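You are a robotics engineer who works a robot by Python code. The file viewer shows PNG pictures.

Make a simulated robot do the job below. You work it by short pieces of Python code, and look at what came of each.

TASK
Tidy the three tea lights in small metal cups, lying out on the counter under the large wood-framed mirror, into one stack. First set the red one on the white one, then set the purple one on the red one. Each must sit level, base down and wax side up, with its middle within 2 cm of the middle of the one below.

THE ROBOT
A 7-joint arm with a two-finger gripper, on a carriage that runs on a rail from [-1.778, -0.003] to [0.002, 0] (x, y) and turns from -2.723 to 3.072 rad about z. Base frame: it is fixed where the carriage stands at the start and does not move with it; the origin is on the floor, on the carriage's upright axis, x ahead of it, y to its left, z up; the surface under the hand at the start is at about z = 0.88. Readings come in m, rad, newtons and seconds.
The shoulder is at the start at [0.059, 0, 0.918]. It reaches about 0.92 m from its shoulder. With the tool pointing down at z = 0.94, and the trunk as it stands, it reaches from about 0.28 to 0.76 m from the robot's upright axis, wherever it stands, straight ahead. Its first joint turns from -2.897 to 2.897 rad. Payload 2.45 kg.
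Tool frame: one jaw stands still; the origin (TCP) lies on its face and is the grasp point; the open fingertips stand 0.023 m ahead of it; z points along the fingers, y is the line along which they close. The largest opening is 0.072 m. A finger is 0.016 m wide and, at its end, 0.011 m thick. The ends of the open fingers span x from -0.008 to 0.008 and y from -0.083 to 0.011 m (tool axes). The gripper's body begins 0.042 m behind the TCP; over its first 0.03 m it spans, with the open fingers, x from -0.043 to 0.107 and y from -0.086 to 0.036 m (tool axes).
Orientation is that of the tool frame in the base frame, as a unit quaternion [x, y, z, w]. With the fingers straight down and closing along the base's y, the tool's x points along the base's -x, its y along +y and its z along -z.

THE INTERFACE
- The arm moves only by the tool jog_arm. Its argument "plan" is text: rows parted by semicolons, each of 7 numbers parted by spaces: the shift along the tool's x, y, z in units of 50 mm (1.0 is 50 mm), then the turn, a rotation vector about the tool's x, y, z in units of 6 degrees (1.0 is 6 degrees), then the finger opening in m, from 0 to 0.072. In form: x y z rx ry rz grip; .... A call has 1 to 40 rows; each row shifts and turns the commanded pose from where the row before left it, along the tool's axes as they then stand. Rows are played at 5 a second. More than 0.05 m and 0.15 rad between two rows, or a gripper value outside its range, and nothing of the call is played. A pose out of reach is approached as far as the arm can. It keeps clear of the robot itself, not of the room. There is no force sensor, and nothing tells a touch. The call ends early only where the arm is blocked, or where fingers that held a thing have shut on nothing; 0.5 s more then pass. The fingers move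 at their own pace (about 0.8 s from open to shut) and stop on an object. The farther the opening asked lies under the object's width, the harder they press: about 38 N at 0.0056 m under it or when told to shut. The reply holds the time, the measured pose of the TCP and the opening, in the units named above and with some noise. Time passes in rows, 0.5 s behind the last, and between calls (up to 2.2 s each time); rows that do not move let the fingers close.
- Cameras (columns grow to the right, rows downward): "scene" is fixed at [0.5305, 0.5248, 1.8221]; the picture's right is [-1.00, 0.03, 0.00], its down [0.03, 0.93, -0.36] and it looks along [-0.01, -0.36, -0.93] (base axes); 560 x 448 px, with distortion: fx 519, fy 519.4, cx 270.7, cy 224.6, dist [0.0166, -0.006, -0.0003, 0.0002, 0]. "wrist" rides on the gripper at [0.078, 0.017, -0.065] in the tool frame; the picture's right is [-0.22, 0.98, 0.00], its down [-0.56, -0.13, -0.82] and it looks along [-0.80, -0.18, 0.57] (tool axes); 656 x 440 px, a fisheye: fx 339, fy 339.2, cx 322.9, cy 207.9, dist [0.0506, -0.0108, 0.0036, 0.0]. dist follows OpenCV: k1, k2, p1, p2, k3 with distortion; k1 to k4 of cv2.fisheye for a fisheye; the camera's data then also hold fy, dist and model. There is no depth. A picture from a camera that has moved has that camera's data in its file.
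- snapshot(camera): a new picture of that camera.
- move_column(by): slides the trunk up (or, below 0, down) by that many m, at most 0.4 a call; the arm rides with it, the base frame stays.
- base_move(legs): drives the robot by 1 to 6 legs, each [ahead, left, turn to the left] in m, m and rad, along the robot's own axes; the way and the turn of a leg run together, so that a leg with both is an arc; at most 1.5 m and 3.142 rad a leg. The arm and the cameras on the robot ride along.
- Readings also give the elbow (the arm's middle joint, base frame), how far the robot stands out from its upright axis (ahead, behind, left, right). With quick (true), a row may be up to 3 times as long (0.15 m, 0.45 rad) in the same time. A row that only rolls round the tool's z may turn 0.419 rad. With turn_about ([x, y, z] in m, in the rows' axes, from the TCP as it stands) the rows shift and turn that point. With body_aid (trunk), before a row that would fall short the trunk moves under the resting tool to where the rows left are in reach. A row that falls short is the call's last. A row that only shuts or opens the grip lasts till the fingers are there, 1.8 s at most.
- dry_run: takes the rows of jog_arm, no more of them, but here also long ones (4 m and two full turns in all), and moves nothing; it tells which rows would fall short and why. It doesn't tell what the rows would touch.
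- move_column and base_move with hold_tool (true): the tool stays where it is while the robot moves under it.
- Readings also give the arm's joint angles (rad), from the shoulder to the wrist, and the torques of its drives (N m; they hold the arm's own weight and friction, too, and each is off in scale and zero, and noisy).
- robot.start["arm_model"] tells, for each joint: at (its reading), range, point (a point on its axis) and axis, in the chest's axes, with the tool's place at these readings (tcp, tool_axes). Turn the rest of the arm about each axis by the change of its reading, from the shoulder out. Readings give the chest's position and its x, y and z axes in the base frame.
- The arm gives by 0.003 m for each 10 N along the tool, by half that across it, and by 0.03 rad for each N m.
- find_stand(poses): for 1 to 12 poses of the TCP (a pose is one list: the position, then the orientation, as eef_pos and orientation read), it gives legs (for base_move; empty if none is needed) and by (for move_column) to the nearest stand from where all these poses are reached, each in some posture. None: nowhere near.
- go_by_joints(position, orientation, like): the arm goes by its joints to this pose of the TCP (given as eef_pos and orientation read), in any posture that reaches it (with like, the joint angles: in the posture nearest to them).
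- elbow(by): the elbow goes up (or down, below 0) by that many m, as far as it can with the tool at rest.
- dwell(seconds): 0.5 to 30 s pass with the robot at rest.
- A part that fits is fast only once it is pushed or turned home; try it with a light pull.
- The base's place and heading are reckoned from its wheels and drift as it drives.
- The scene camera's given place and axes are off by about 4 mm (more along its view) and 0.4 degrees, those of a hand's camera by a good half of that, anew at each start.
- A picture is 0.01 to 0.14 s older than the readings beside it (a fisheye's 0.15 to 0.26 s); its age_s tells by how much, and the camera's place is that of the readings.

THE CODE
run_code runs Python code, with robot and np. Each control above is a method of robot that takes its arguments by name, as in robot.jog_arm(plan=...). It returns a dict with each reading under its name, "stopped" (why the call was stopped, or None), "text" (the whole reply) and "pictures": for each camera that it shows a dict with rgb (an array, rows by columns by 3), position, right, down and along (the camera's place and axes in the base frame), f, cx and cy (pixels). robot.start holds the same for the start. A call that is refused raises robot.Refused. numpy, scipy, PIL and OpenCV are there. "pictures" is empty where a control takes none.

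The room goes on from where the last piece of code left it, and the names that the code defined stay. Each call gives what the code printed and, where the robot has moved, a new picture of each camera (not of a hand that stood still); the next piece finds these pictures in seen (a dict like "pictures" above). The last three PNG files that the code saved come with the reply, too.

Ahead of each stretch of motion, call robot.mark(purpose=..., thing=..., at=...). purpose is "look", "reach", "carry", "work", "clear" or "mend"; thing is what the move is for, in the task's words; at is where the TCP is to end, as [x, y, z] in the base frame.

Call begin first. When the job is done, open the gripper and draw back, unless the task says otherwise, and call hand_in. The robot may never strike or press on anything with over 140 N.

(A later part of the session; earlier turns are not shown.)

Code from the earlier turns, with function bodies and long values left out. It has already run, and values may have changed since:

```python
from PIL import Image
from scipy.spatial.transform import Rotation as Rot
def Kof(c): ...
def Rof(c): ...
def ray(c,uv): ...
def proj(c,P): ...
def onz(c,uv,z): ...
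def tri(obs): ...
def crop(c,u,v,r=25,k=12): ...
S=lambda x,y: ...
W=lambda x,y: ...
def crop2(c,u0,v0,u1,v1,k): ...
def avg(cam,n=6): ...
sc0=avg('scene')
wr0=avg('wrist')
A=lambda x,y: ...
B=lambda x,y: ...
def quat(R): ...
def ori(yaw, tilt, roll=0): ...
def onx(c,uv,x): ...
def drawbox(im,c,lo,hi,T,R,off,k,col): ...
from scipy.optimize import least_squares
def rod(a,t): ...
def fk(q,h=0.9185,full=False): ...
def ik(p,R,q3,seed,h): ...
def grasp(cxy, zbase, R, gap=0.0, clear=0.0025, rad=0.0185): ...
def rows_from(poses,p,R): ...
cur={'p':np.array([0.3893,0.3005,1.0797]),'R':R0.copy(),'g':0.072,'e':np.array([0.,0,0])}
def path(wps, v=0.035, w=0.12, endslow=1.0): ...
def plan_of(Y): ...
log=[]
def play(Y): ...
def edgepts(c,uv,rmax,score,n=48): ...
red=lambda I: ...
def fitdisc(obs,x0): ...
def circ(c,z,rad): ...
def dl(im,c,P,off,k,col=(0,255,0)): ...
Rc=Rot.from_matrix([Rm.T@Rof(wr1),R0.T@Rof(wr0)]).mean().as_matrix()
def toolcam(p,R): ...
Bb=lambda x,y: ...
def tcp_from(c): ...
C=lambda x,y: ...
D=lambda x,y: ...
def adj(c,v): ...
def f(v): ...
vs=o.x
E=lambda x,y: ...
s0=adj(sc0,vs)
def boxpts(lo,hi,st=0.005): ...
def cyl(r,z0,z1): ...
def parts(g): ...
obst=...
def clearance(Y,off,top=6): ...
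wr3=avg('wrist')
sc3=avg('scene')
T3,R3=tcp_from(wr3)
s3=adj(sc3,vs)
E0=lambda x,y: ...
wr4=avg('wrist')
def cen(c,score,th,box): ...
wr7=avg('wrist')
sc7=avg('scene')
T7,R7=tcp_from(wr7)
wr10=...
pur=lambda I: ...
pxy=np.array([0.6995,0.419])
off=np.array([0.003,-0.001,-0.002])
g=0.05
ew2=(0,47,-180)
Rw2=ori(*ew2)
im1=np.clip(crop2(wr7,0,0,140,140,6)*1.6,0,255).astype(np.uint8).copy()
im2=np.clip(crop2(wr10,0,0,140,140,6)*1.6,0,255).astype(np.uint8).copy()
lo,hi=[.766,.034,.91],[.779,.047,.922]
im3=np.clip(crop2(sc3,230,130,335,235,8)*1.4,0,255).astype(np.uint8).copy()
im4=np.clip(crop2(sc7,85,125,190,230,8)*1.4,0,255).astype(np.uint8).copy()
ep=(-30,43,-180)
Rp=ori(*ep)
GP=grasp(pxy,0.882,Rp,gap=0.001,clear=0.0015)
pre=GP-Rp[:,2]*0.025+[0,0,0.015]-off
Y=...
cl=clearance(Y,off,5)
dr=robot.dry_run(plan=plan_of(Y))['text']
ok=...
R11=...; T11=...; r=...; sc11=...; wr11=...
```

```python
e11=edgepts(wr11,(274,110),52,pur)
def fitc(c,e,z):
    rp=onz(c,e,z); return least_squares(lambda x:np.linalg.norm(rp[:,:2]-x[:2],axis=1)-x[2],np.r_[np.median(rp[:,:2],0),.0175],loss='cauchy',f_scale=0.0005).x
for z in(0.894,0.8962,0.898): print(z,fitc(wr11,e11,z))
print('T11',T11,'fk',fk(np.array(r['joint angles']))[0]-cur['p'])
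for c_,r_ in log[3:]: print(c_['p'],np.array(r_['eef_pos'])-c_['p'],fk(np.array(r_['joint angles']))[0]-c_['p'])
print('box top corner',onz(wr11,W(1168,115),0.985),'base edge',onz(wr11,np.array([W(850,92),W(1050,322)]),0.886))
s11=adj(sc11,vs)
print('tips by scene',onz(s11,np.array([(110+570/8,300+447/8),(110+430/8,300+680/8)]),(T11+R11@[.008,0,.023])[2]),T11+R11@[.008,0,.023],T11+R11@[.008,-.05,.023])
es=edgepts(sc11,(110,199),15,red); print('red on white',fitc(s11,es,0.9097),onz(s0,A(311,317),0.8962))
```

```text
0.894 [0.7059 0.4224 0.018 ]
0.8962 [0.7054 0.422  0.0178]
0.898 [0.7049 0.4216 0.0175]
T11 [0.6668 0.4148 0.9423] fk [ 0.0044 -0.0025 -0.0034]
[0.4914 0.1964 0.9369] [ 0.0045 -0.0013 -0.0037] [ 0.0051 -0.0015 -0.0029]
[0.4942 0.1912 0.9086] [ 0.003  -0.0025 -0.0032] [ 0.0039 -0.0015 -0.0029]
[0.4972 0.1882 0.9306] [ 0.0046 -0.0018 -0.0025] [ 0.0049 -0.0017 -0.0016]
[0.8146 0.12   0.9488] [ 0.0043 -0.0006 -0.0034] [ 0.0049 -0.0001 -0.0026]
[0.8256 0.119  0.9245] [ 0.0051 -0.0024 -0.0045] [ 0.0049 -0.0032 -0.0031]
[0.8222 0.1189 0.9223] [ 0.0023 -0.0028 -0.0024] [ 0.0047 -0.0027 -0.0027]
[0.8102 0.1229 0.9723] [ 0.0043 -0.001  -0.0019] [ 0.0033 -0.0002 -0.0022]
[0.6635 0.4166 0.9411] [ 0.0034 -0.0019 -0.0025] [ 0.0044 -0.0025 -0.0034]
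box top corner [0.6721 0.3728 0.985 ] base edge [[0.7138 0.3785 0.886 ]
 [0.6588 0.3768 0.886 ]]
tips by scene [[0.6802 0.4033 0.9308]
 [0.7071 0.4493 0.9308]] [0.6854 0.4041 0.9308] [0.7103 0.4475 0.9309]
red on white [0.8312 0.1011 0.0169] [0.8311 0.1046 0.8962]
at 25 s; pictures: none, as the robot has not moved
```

```python
pc=np.array([0.7051,0.4217]); off11=T11-cur['p']
GP=grasp(pc,0.882,Rp,gap=0.0008,clear=0.0015)-off11; GP[2]=0.9068
Y=path([(GP-Rp[:,2]*0.008+[0,0,0.008]+Rp[:,1]*0.0025,ep,0.049),(GP,ep,0.046)],v=0.015,endslow=1.5)
Y=np.vstack([Y,np.r_[GP,ep,0.046],np.r_[GP,ep,0.032]])
offc=np.array([0.0,-0.004,-0.001])
print(GP,clearance(Y,offc,5),robot.dry_run(plan=plan_of(Y))['text'])
robot.mark(purpose='reach',thing='purple tea light',at=GP.tolist())
r=play(Y)
wr12=avg('wrist');sc12=avg('scene');T12,R12=tcp_from(wr12);print('off',T12-cur['p'])
Image.fromarray(np.clip(crop2(wr12,130,30,430,250,5)*1.5,0,255).astype(np.uint8)).save('a.png')
Image.fromarray(np.clip(crop2(sc12,130,320,240,420,10)*1.3,0,255).astype(np.uint8)).save('c.png')
```

```text
[0.6836 0.4117 0.9068] [(('fix', 'boxbase'), (0.0075, 5)), (('fix', 'box'), (0.0105, 5)), (('cam', 'box'), (0.0131, 5)), (('body', 'dryer'), (0.0149, 7)), (('body', 'box'), (0.0156, 7))] every row is in reach
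time_s: 27.6
eef_pos: [0.6867, 0.4089, 0.9025]
orientation: [0.9, -0.24, 0.352, 0.094]
opening: 0.0361
joint angles: [-0.728, 1.093, 0.03, 0.7, -1.201, 1.426, -2.047]
joint torques: [1.54, -25.27, 0.68, -6.91, -0.76, -0.54, -0.03]
elbow: [0.3416, 0.2488, 1.0705]
joints allow a turn about the tool's z of: [5.236, -0.873]
trunk travel left (down, up): [-0.401, 0.189]
robot x, y, heading: [-0.0044, 0.0002, 0.001]
stands out: [0.729, 1.988, 0.54, 0.219]
chest position: [-0.0, -0.001, 0.9185]
chest axes: [[1.0, 0.0, 0.0], [0.0, 1.0, 0.0], [0.0, 0.0, 1.0]]
cmd [0.6836 0.4117 0.9068] err [ 0.0031 -0.0028 -0.0043] rot err [0.0022 0.0043 0.0023]
off [ 0.0033 -0.0016  0.0007]
at 28 s; pictures: scene, wrist, a.png, c.png
```

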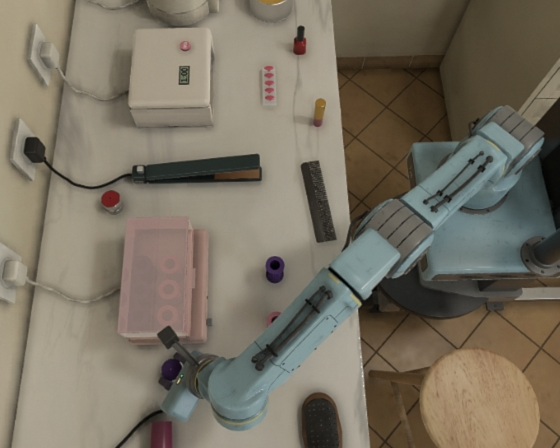

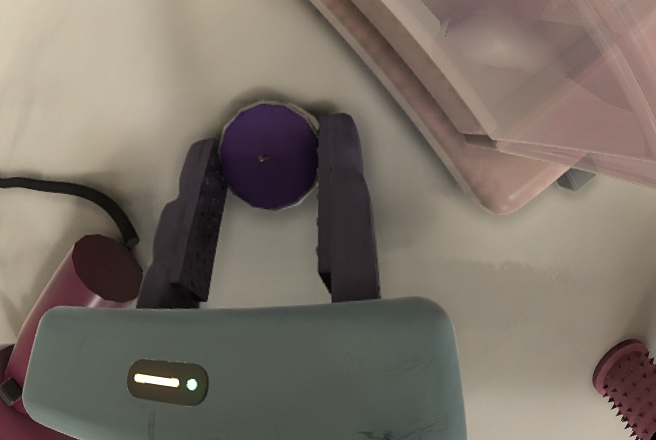

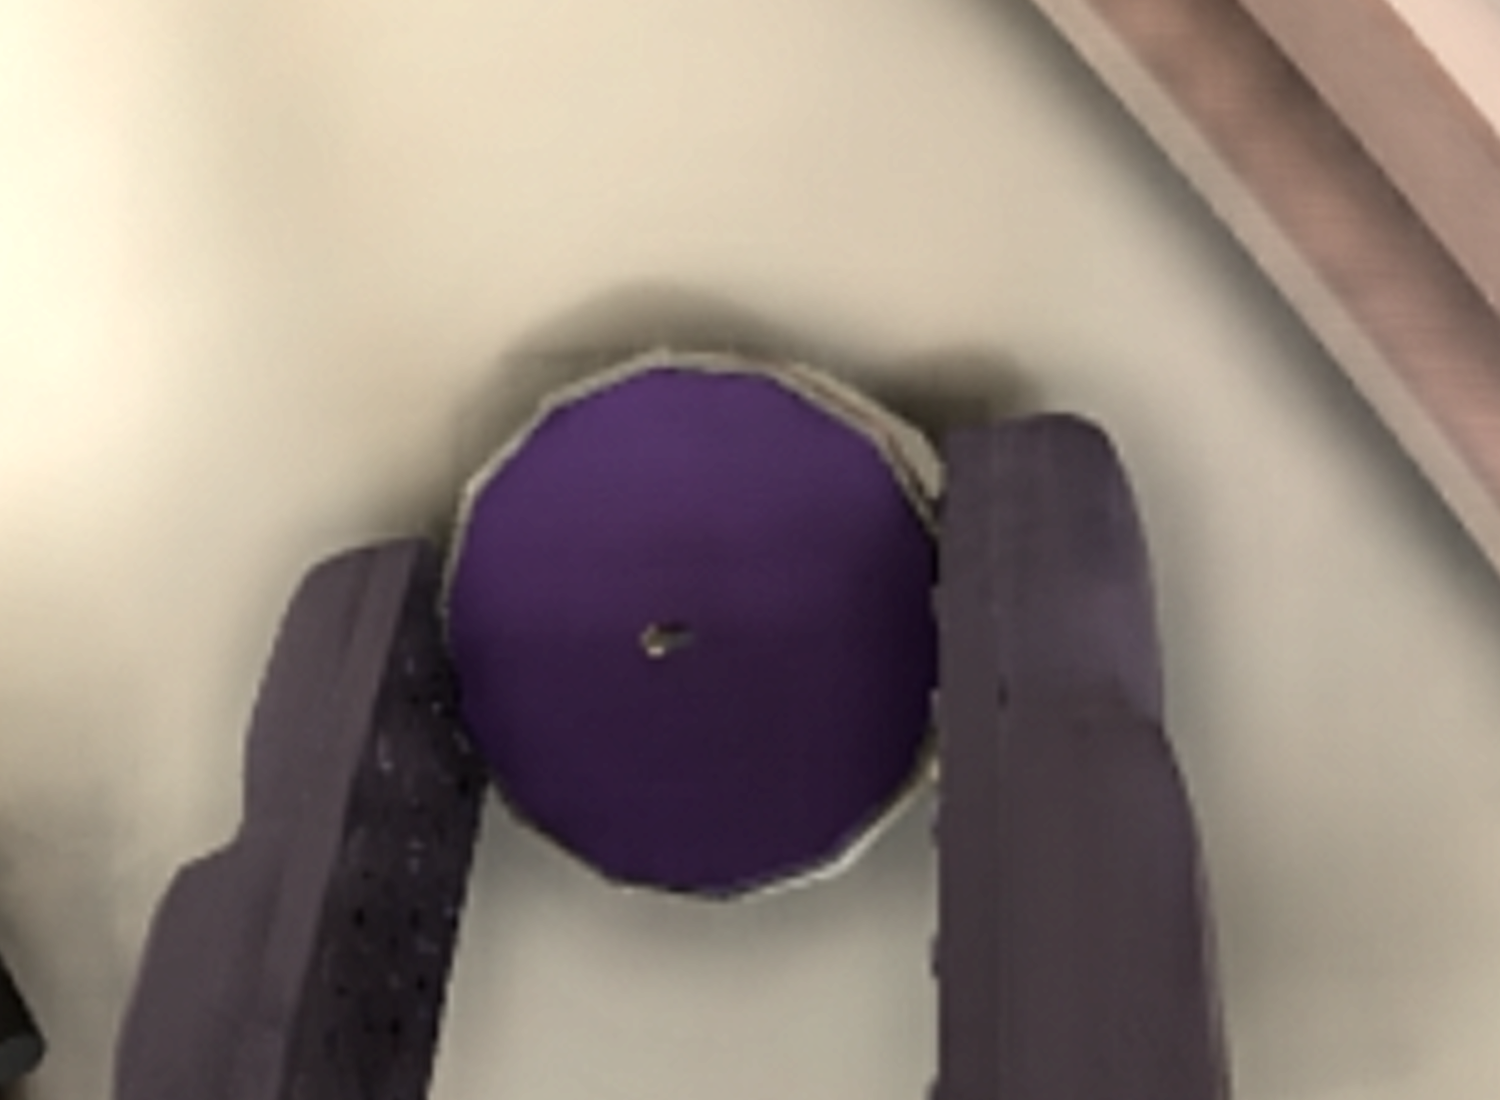

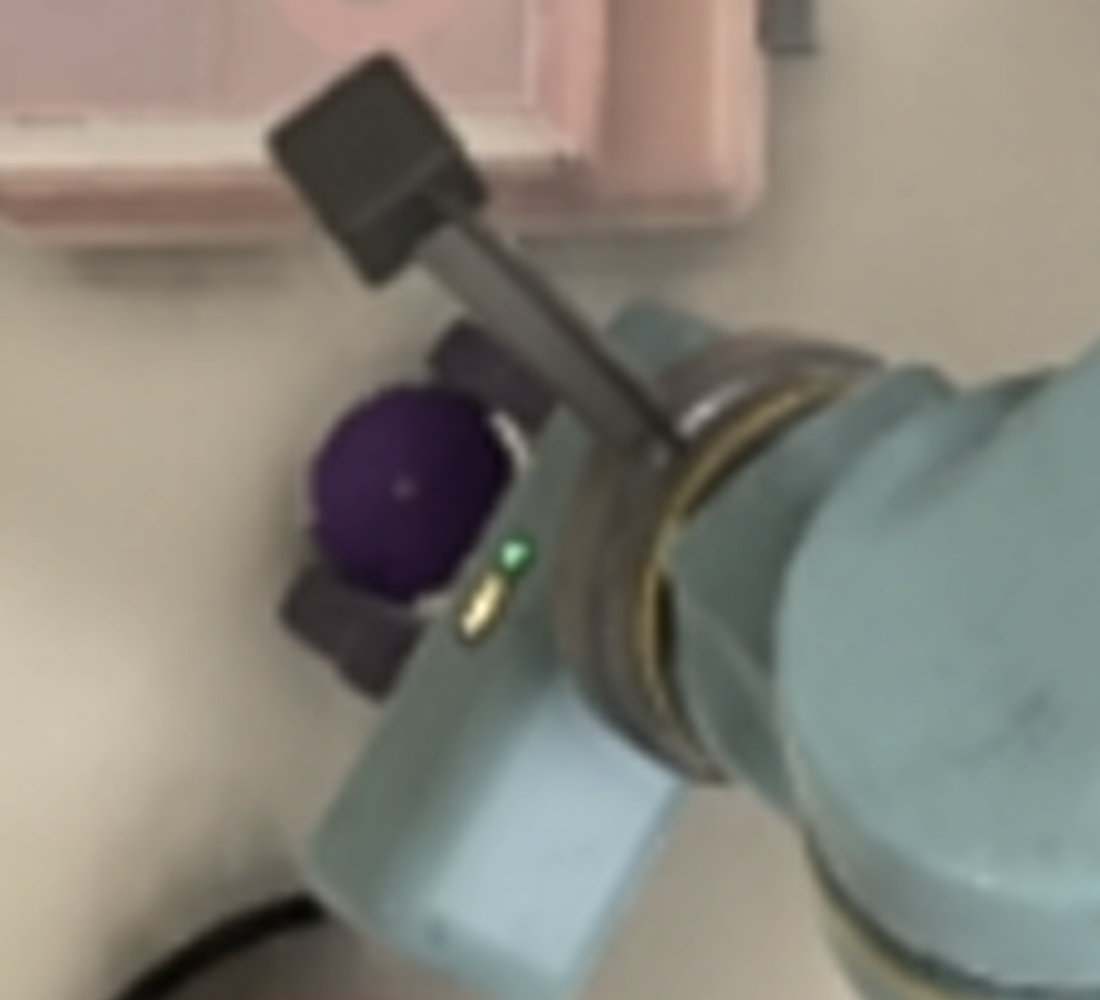

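```python
F=lambda x,y:(130+x/5,30+y/5)
held12=onz(wr12,F(684,633),0.8962); print('held top',held12)
heldP=R12.T@(held12-T12); print(heldP)
ew2=(1,43,-180);Rw2=ori(*ew2); g=0.032
PW2=np.array([0.8335,0.1035,0.8962+0.027])-Rw2@heldP-(T12-cur['p']); print(PW2)
hov=PW2+[-0.028,0,0.026]
Y=path([(GP+[-0.012,0.008,0.04],ep,g),(np.array([0.658,0.415,1.015]),(-24,43,-180),g),(np.array([0.672,0.345,1.045]),(-16,43,-180),g),(np.array([0.73,0.16,1.04]),(-4,43,-180),g),(np.array([0.775,0.092,1.005]),(0,43,-180),g),(hov,ew2,g)],v=0.032)
obst.pop('stack')
cl=clearance(Y,offc,8); dr=robot.dry_run(plan=plan_of(np.vstack([Y,np.r_[PW2,ew2,g]])))['text']; print(len(Y),cl,dr)
sv=dict(cur); cur.update(p=Y[4,:3],e=Y[4,3:6]); print(clearance(Y[5:],offc,5)); cur.update(sv)
print(Y[:,:4])
```

```text
held top [0.7065 0.4219 0.8962]
[ 0.0004 -0.02    0.0158]
[0.8195 0.085  0.9338]
19 [(('fix', 'boxbase'), (0.0082, 0)), (('fix', 'box'), (0.0112, 0)), (('body', 'box'), (0.015, 17)), (('cam', 'box'), (0.0153, 0)), (('body', 'dryer'), (0.0157, 0)), (('mov', 'box'), (0.0178, 15)), (('fix', 'straight_back'), (0.0223, 18)), (('body', 'boxbase'), (0.0232, 0))] every row is in reach
[(('body', 'box'), (0.015, 12)), (('mov', 'box'), (0.0178, 10)), (('fix', 'box'), (0.0186, 0)), (('fix', 'straight_back'), (0.0223, 13)), (('fix', 'button'), (0.0242, 13))]
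[[  0.6815   0.4136   0.9133 -30.    ]
 [  0.6757   0.4182   0.9316 -30.    ]
 [  0.6682   0.4195   0.961  -29.5973]
 [  0.6612   0.4179   0.9919 -27.0407]
 [  0.6586   0.4107   1.0219 -22.7797]
 [  0.6637   0.3836   1.037  -19.4489]
 [  0.6701   0.3534   1.0445 -16.7245]
 [  0.6774   0.3225   1.0449 -14.161 ]
 [  0.6852   0.2917   1.0446 -11.9347]
 [  0.6937   0.2611   1.0441  -9.9504]
 [  0.703    0.2308   1.0433  -8.1247]
 [  0.7133   0.2007   1.0422  -6.3889]
 [  0.725    0.1712   1.0407  -4.6755]
 [  0.7386   0.1429   1.0371  -3.014 ]
 [  0.7539   0.1169   1.0271  -1.6081]
 [  0.7705   0.0955   1.0109  -0.3147]
 [  0.7841   0.087    0.9854   0.5996]
 [  0.7897   0.0851   0.9666   0.9185]
 [  0.7915   0.085    0.9598   1.    ]]
at 28 s; pictures: scene, wrist
```

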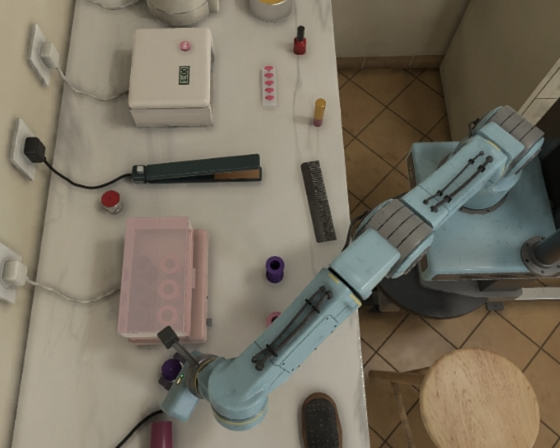

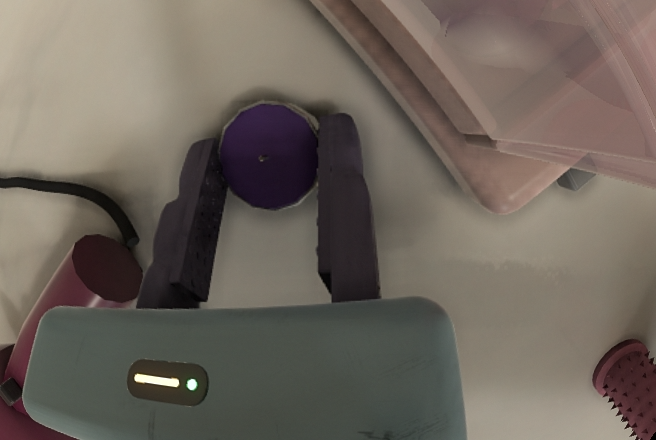

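```python
Y=path([(GP+[-0.012,0.008,0.04],ep,g),(np.array([0.658,0.416,1.018]),(-24,43,-180),g),(np.array([0.672,0.345,1.046]),(-16,43,-180),g),(np.array([0.73,0.155,1.043]),(-4,43,-180),g),(np.array([0.775,0.088,1.012]),(0,43,-180),g),(hov,ew2,g)],v=0.032)
dr=robot.dry_run(plan=plan_of(np.vstack([Y,np.r_[PW2,ew2,g]])))['text']; print(dr)
if dr.startswith('every'):
    robot.mark(purpose='carry',thing='purple tea light',at=PW2.tolist())
    r=play(Y)
    wr13=avg('wrist');sc13=avg('scene');T13,R13=tcp_from(wr13);print('off',T13-cur['p'],Rot.from_matrix(R13@cur['R'].T).as_rotvec(),'fk',fk(np.array(r['joint angles']))[0]-cur['p'])
    Image.fromarray(np.clip(crop2(wr13,130,30,430,250,5)*1.4,0,255).astype(np.uint8)).save('a.png')
    Image.fromarray(np.clip(crop2(sc13,70,130,230,260,8)*1.3,0,255).astype(np.uint8)).save('c.png')
```

```text
every row is in reach
time_s: 32.0
eef_pos: [0.7958, 0.0837, 0.9559]
orientation: [0.93, 0.007, 0.368, -0.001]
opening: 0.0361
joint angles: [0.068, 0.785, 0.384, 1.234, -0.902, 0.569, -2.642]
joint torques: [1.34, -21.64, 2.42, -7.36, -0.2, -0.87, 0.04]
elbow: [0.3743, -0.0099, 1.1813]
joints allow a turn about the tool's z of: [6.283, -0.349]
trunk travel left (down, up): [-0.401, 0.189]
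robot x, y, heading: [-0.0044, 0.0002, 0.001]
stands out: [0.829, 1.988, 0.244, 0.219]
chest position: [0.0001, -0.001, 0.9183]
chest axes: [[1.0, 0.0, -0.0001], [0.0, 1.0, 0.0], [0.0001, 0.0, 1.0]]
cmd [0.7915 0.085  0.9598] err [ 0.0043 -0.0013 -0.0039] rot err [-0.0032 -0.0031 -0.0037]
off [ 0.0043 -0.0017 -0.0005] [-0.0046 -0.0015 -0.0043] fk [ 0.0056 -0.0008 -0.0023]
at 32 s; pictures: scene, wrist, a.png, c.png
```

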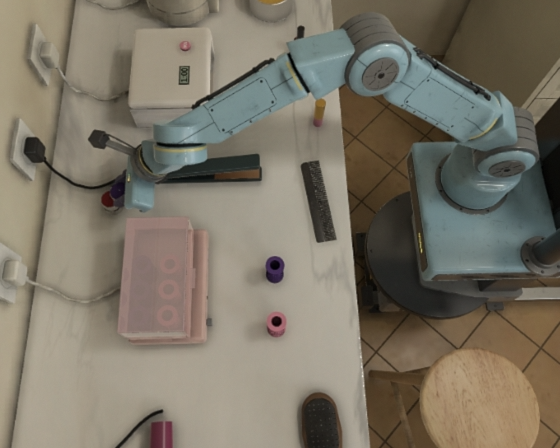

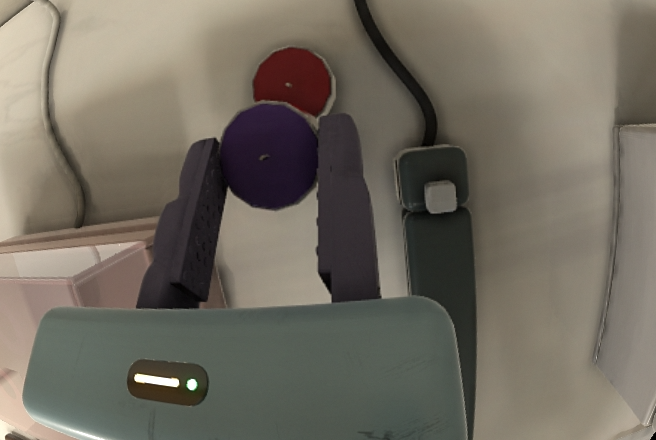

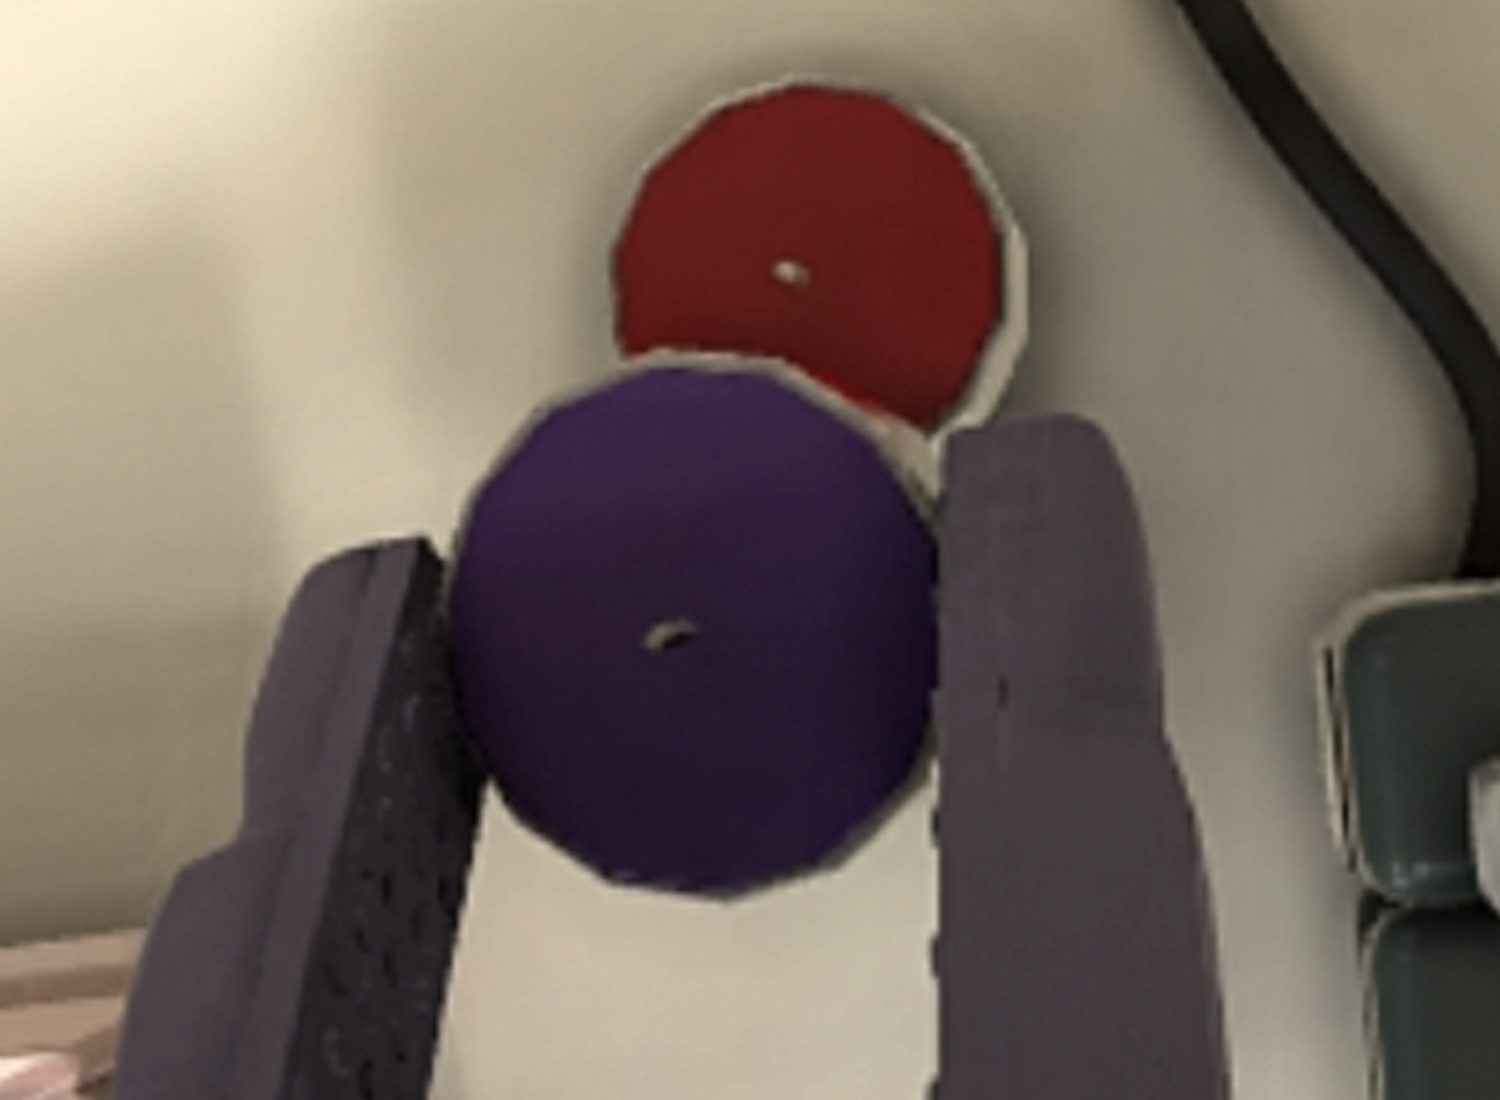

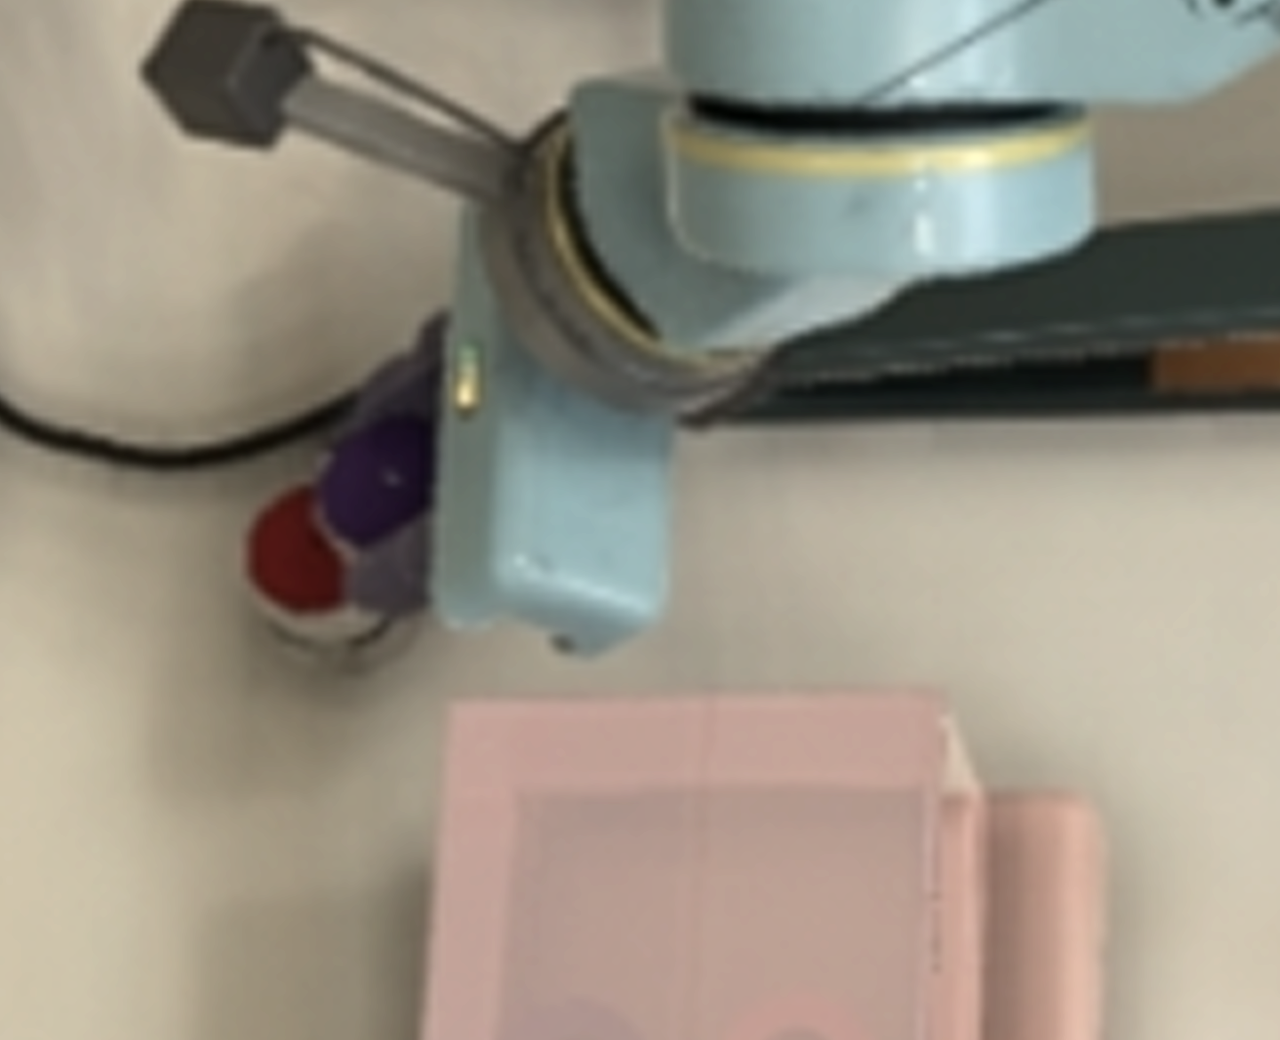

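```python
rc=onz(wr13,F(801,277),0.9097); pt=T13+R13@heldP; print(rc,pt,rc-pt)
print('scene check',onz(s11,(70+394/8,130+481/8),pt[2]),fitc(s11,es,0.9097))
PW2=cur['p']+(rc-pt)+[0,0.001,0]; PW2[2]=0.9338
Y=path([(PW2+[-0.006,0,0.016],ew2,g),(PW2+[0,0,0.006],ew2,g),(PW2,ew2,g)],v=0.012,endslow=2)
print(PW2,clearance(Y,offc,4),robot.dry_run(plan=plan_of(Y))['text'])
robot.mark(purpose='carry',thing='purple tea light',at=PW2.tolist())
r=play(Y)
wr14=avg('wrist');sc14=avg('scene');T14,R14=tcp_from(wr14);print('off',T14-cur['p'],'top',T14+R14@heldP,'fk dz',fk(np.array(r['joint angles']))[0][2]-fk(np.array(log[-3][1]['joint angles']))[0][2])
Image.fromarray(np.clip(crop2(wr14,130,30,430,250,5)*1.5,0,255).astype(np.uint8)).save('a.png')
Image.fromarray(np.clip(crop2(sc14,80,165,150,230,16)*1.4,0,255).astype(np.uint8)).save('c.png')
```

```text
[0.8355 0.1001 0.9097] [0.8065 0.1034 0.9479] [ 0.0289 -0.0033 -0.0382]
scene check [0.8034 0.1022 0.9479] [0.8312 0.1011 0.0169]
[0.8204 0.0827 0.9338] [(('motor', 'straight_b2'), (0.0119, 7)), (('motor', 'button'), (0.0155, 7)), (('body', 'box'), (0.0157, 0)), (('fix', 'straight_back'), (0.021, 7))] every row is in reach
time_s: 33.9
eef_pos: [0.8234, 0.0817, 0.9325]
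orientation: [0.93, 0.007, 0.368, -0.001]
opening: 0.0361
joint angles: [0.059, 0.881, 0.387, 1.121, -0.906, 0.585, -2.681]
joint torques: [1.49, -21.94, 2.36, -6.02, -0.01, -0.79, -0.04]
elbow: [0.3952, -0.0095, 1.1485]
joints allow a turn about the tool's z of: [6.283, -0.349]
trunk travel left (down, up): [-0.401, 0.189]
robot x, y, heading: [-0.0044, 0.0002, 0.001]
stands out: [0.855, 1.988, 0.244, 0.218]
chest position: [-0.0, -0.001, 0.9183]
chest axes: [[1.0, 0.0, 0.0001], [0.0, 1.0, 0.0], [-0.0001, 0.0, 1.0]]
cmd [0.8204 0.0827 0.9338] err [ 0.003  -0.001  -0.0013] rot err [-0.0032 -0.0031 -0.0037]
off [ 0.0033 -0.0014  0.0019] top [0.8345 0.1014 0.9245] fk dz 0.02864944253169044
at 34 s; pictures: scene, wrist, a.png, c.png
```

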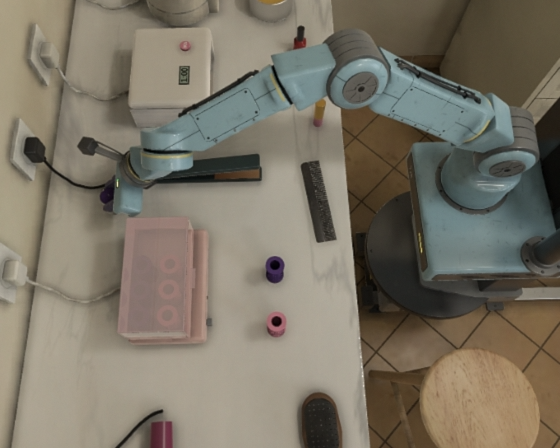

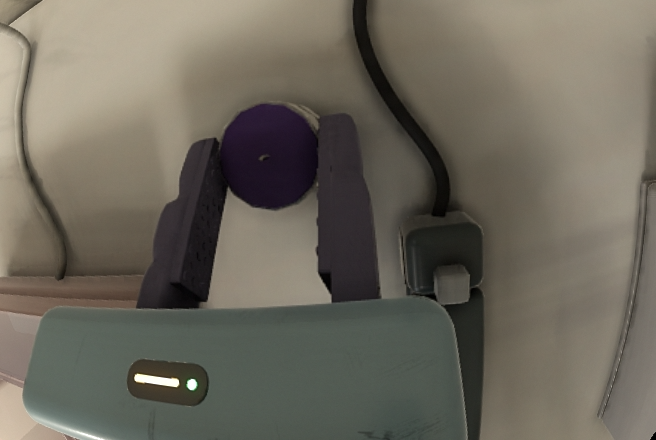

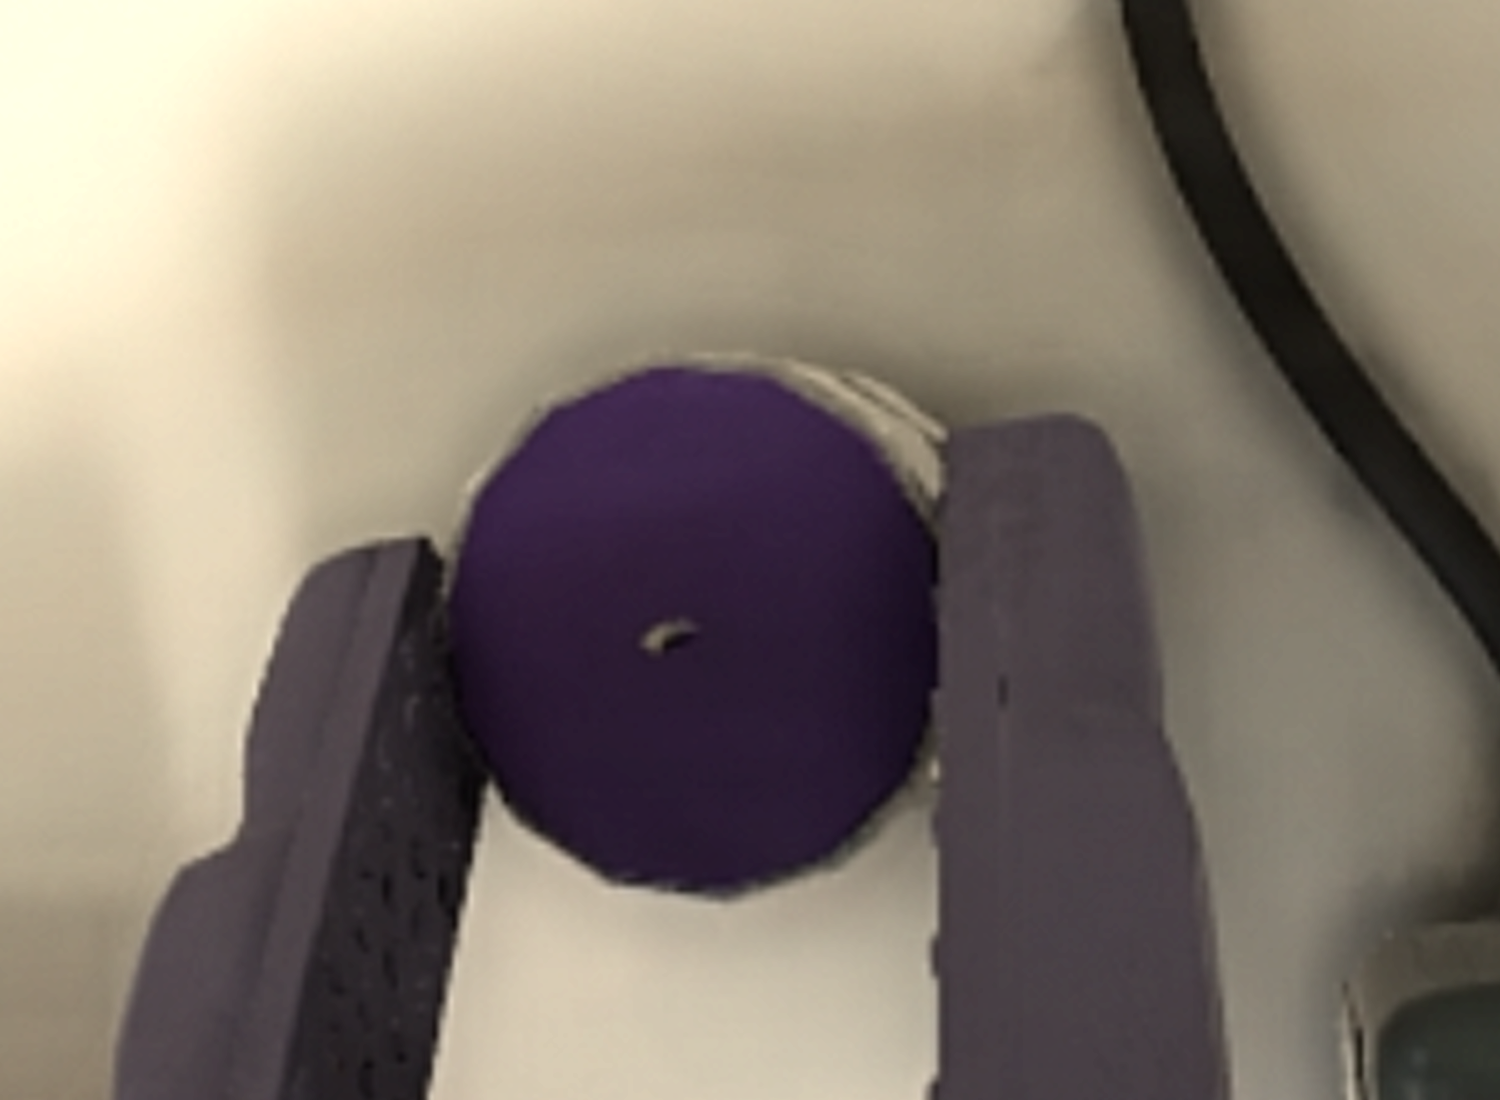

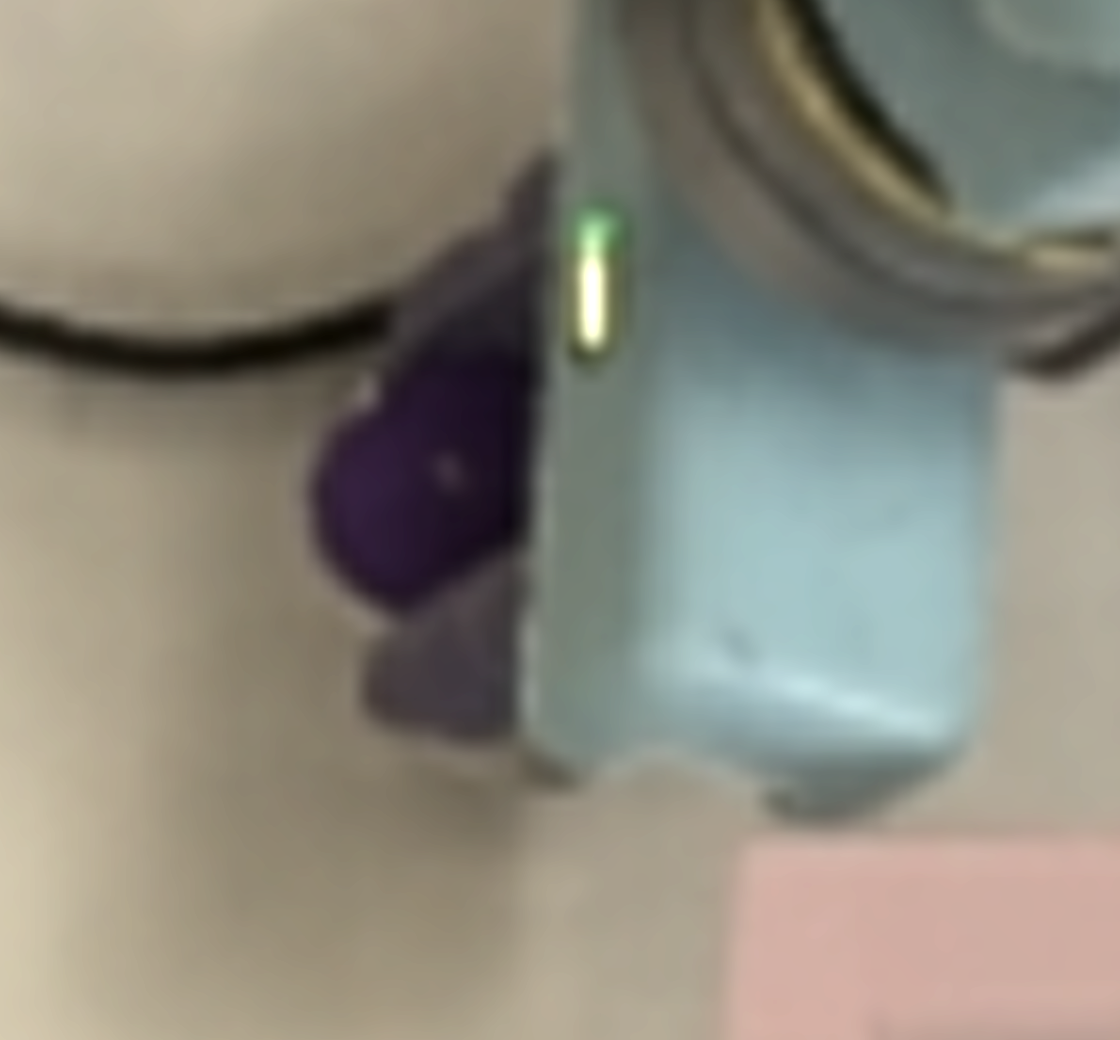

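```python
g=0.046; sv=dict(cur)
p1=PW2+Rw2[:,1]*0.003+[0,0,0.0005]
cur.update(p=p1,g=g)
end=np.array([0.73,0.08,1.04])
Y=path([(p1+[-0.004,-0.001,0.022],ew2,g),(p1+[-0.035,0,0.07],ew2,g),(end,ew2,g)],v=0.028)
cur.update(sv)
Y=np.vstack([np.r_[PW2,ew2,g],np.r_[p1,ew2,g],Y])
dr=robot.dry_run(plan=plan_of(Y))['text']; print(len(Y),clearance(Y,offc,4),dr)
if dr.startswith('every'):
    robot.mark(purpose='clear',thing='purple tea light',at=end.tolist())
    r=play(Y)
    wr15=avg('wrist');sc15=avg('scene')
    uv=proj(wr15,np.array([.834,.101,.905])); print(uv)
    Image.fromarray(np.clip(crop2(wr15,230,0,390,110,8)*1.3,0,255).astype(np.uint8)).save('a.png')
    Image.fromarray(np.clip(np.hstack([crop(c,111,200,20,14) for c in(sc0,sc11,sc15)])*1.3,0,255).astype(np.uint8)).save('c.png')
    d=np.abs(sc15['rgb'].astype(int)-sc0['rgb']).max(2)
    Image.fromarray(np.clip(d*4,0,255).astype(np.uint8)).resize((1120,896)).save('b.png')
```

```text
10 [(('motor', 'straight_b2'), (0.0119, 0)), (('motor', 'button'), (0.0148, 1)), (('body', 'box'), (0.018, 0)), (('fix', 'straight_back'), (0.0209, 1))] every row is in reach
time_s: 36.6
eef_pos: [0.7318, 0.0794, 1.0368]
orientation: [0.93, 0.008, 0.367, -0.003]
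opening: 0.046
joint angles: [0.145, 0.564, 0.461, 1.405, -0.848, 0.639, -2.693]
joint torques: [1.81, -18.74, 2.72, -7.27, 0.0, -0.84, -0.09]
elbow: [0.3049, -0.0172, 1.2413]
joints allow a turn about the tool's z of: [6.283, -0.349]
trunk travel left (down, up): [-0.401, 0.189]
robot x, y, heading: [-0.0043, 0.0002, 0.001]
stands out: [0.765, 1.988, 0.244, 0.218]
chest position: [0.0001, -0.001, 0.9183]
chest axes: [[1.0, 0.0, 0.0], [0.0, 1.0, 0.0], [0.0, 0.0, 1.0]]
cmd [0.73 0.08 1.04] err [ 0.0018 -0.0006 -0.0032] rot err [-0.0003 -0.0012 -0.0004]
[300.4774  16.5438]
at 37 s; pictures: scene, wrist, a.png, c.png, b.png
```

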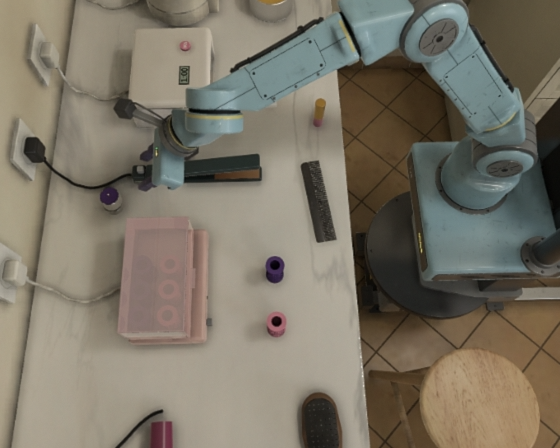

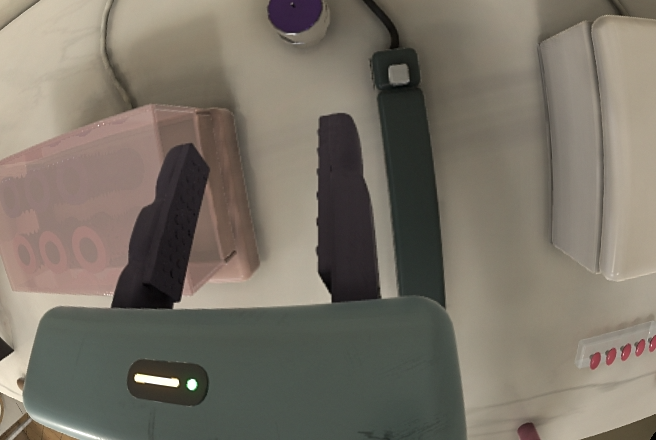

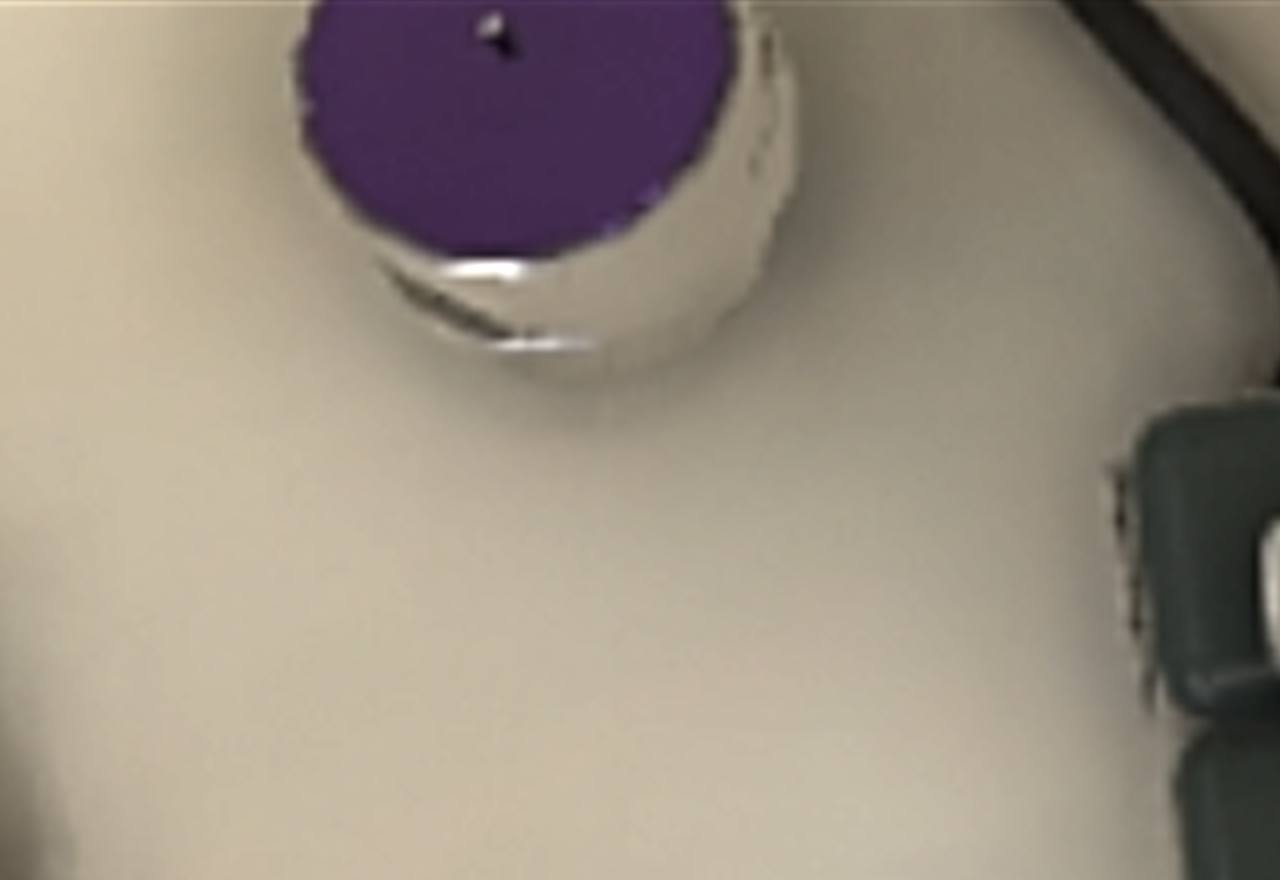

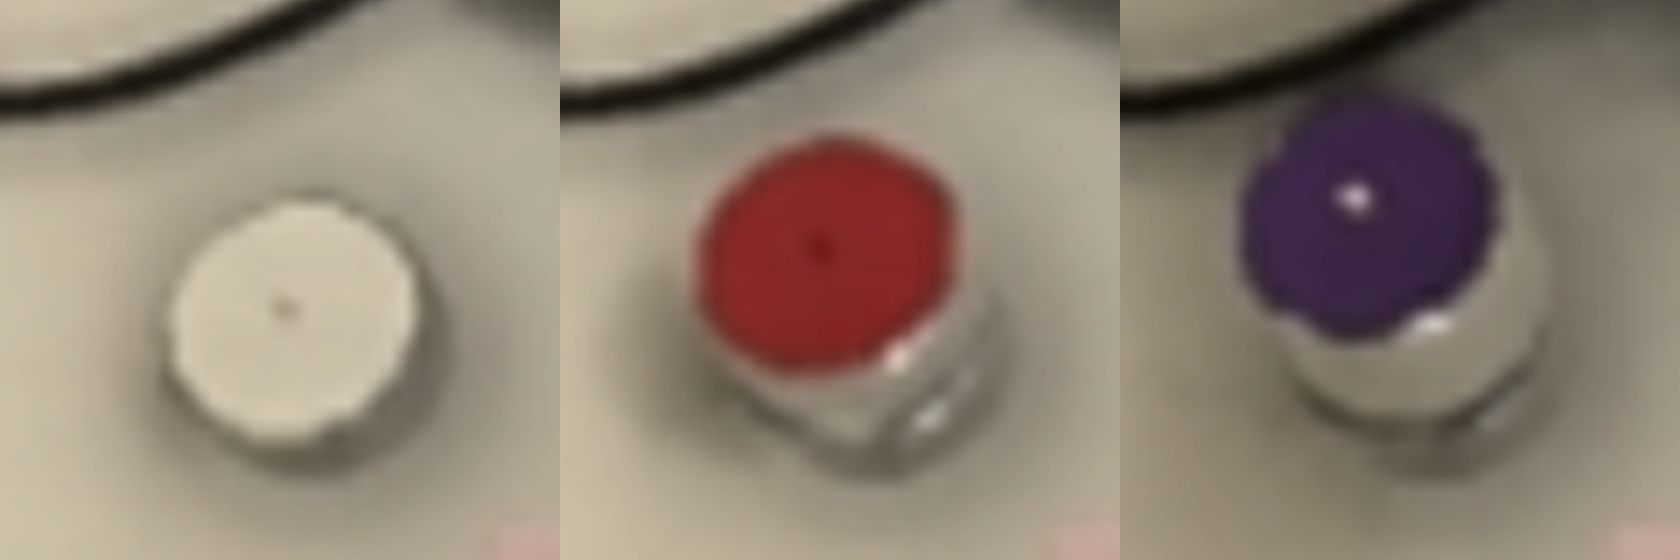

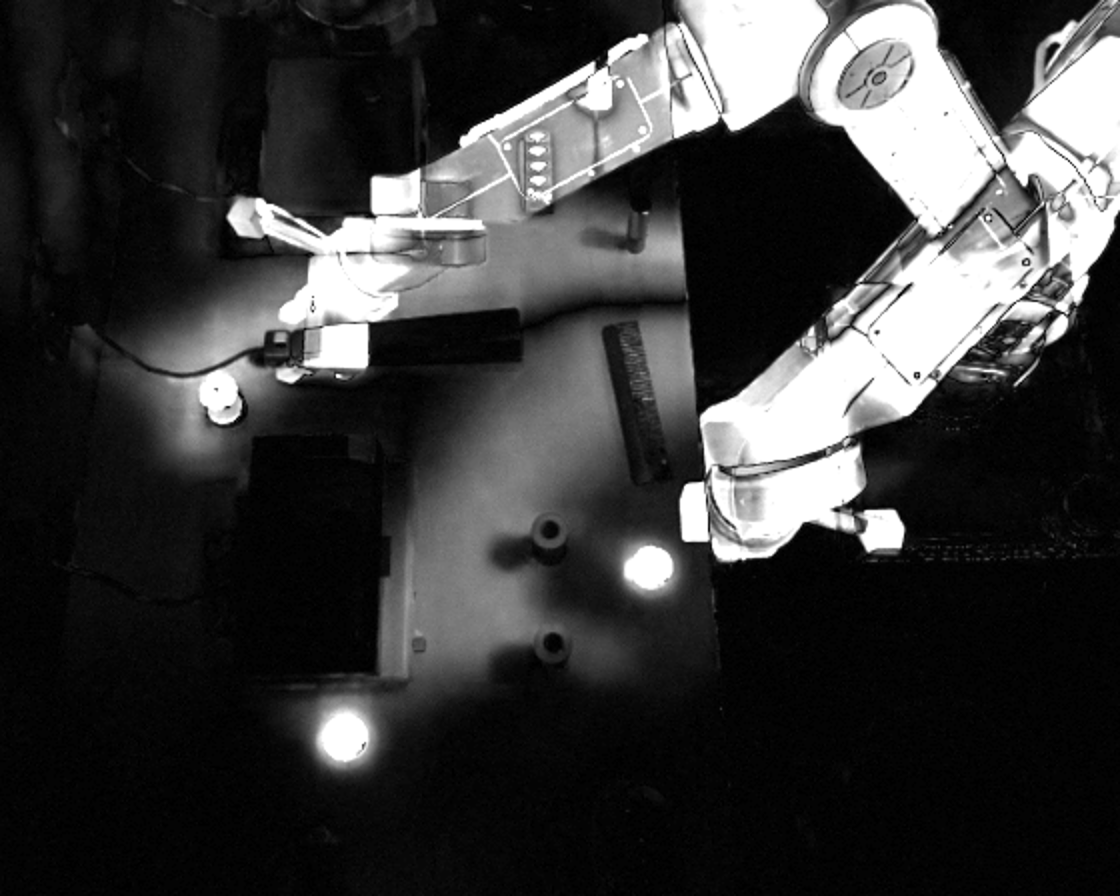

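```python
s15=adj(sc15,vs); e15=edgepts(sc15,(108.8,195.5),15,pur)
pf=fitc(s15,e15,0.9234); rf=fitc(s11,es,0.9097); wf=onz(s0,A(311,317),0.8962)
print('white',wf,'red',rf,'purple',pf,'offsets',np.linalg.norm(rf[:2]-wf[:2]),np.linalg.norm(pf[:2]-rf[:2]))
print('purple top',tri([(s15,e15.mean(0)),(wr15,(230+510/8,52/8))]),'red top',tri([(s11,es.mean(0)),(wr13,F(801,277))]))
```

```text
white [0.8311 0.1046 0.8962] red [0.8312 0.1011 0.0169] purple [0.8299 0.1013 0.017 ] offsets 0.003498977940143533 0.001291514917188756
purple top (array([0.8317, 0.1013, 0.925 ]), [0.0024, 0.0024]) red top (array([0.8342, 0.1004, 0.9062]), [0.0019, 0.0019])
at 37 s; pictures: none, as the robot has not moved
```

Request:
hand_in()

```text
Handed in.
```

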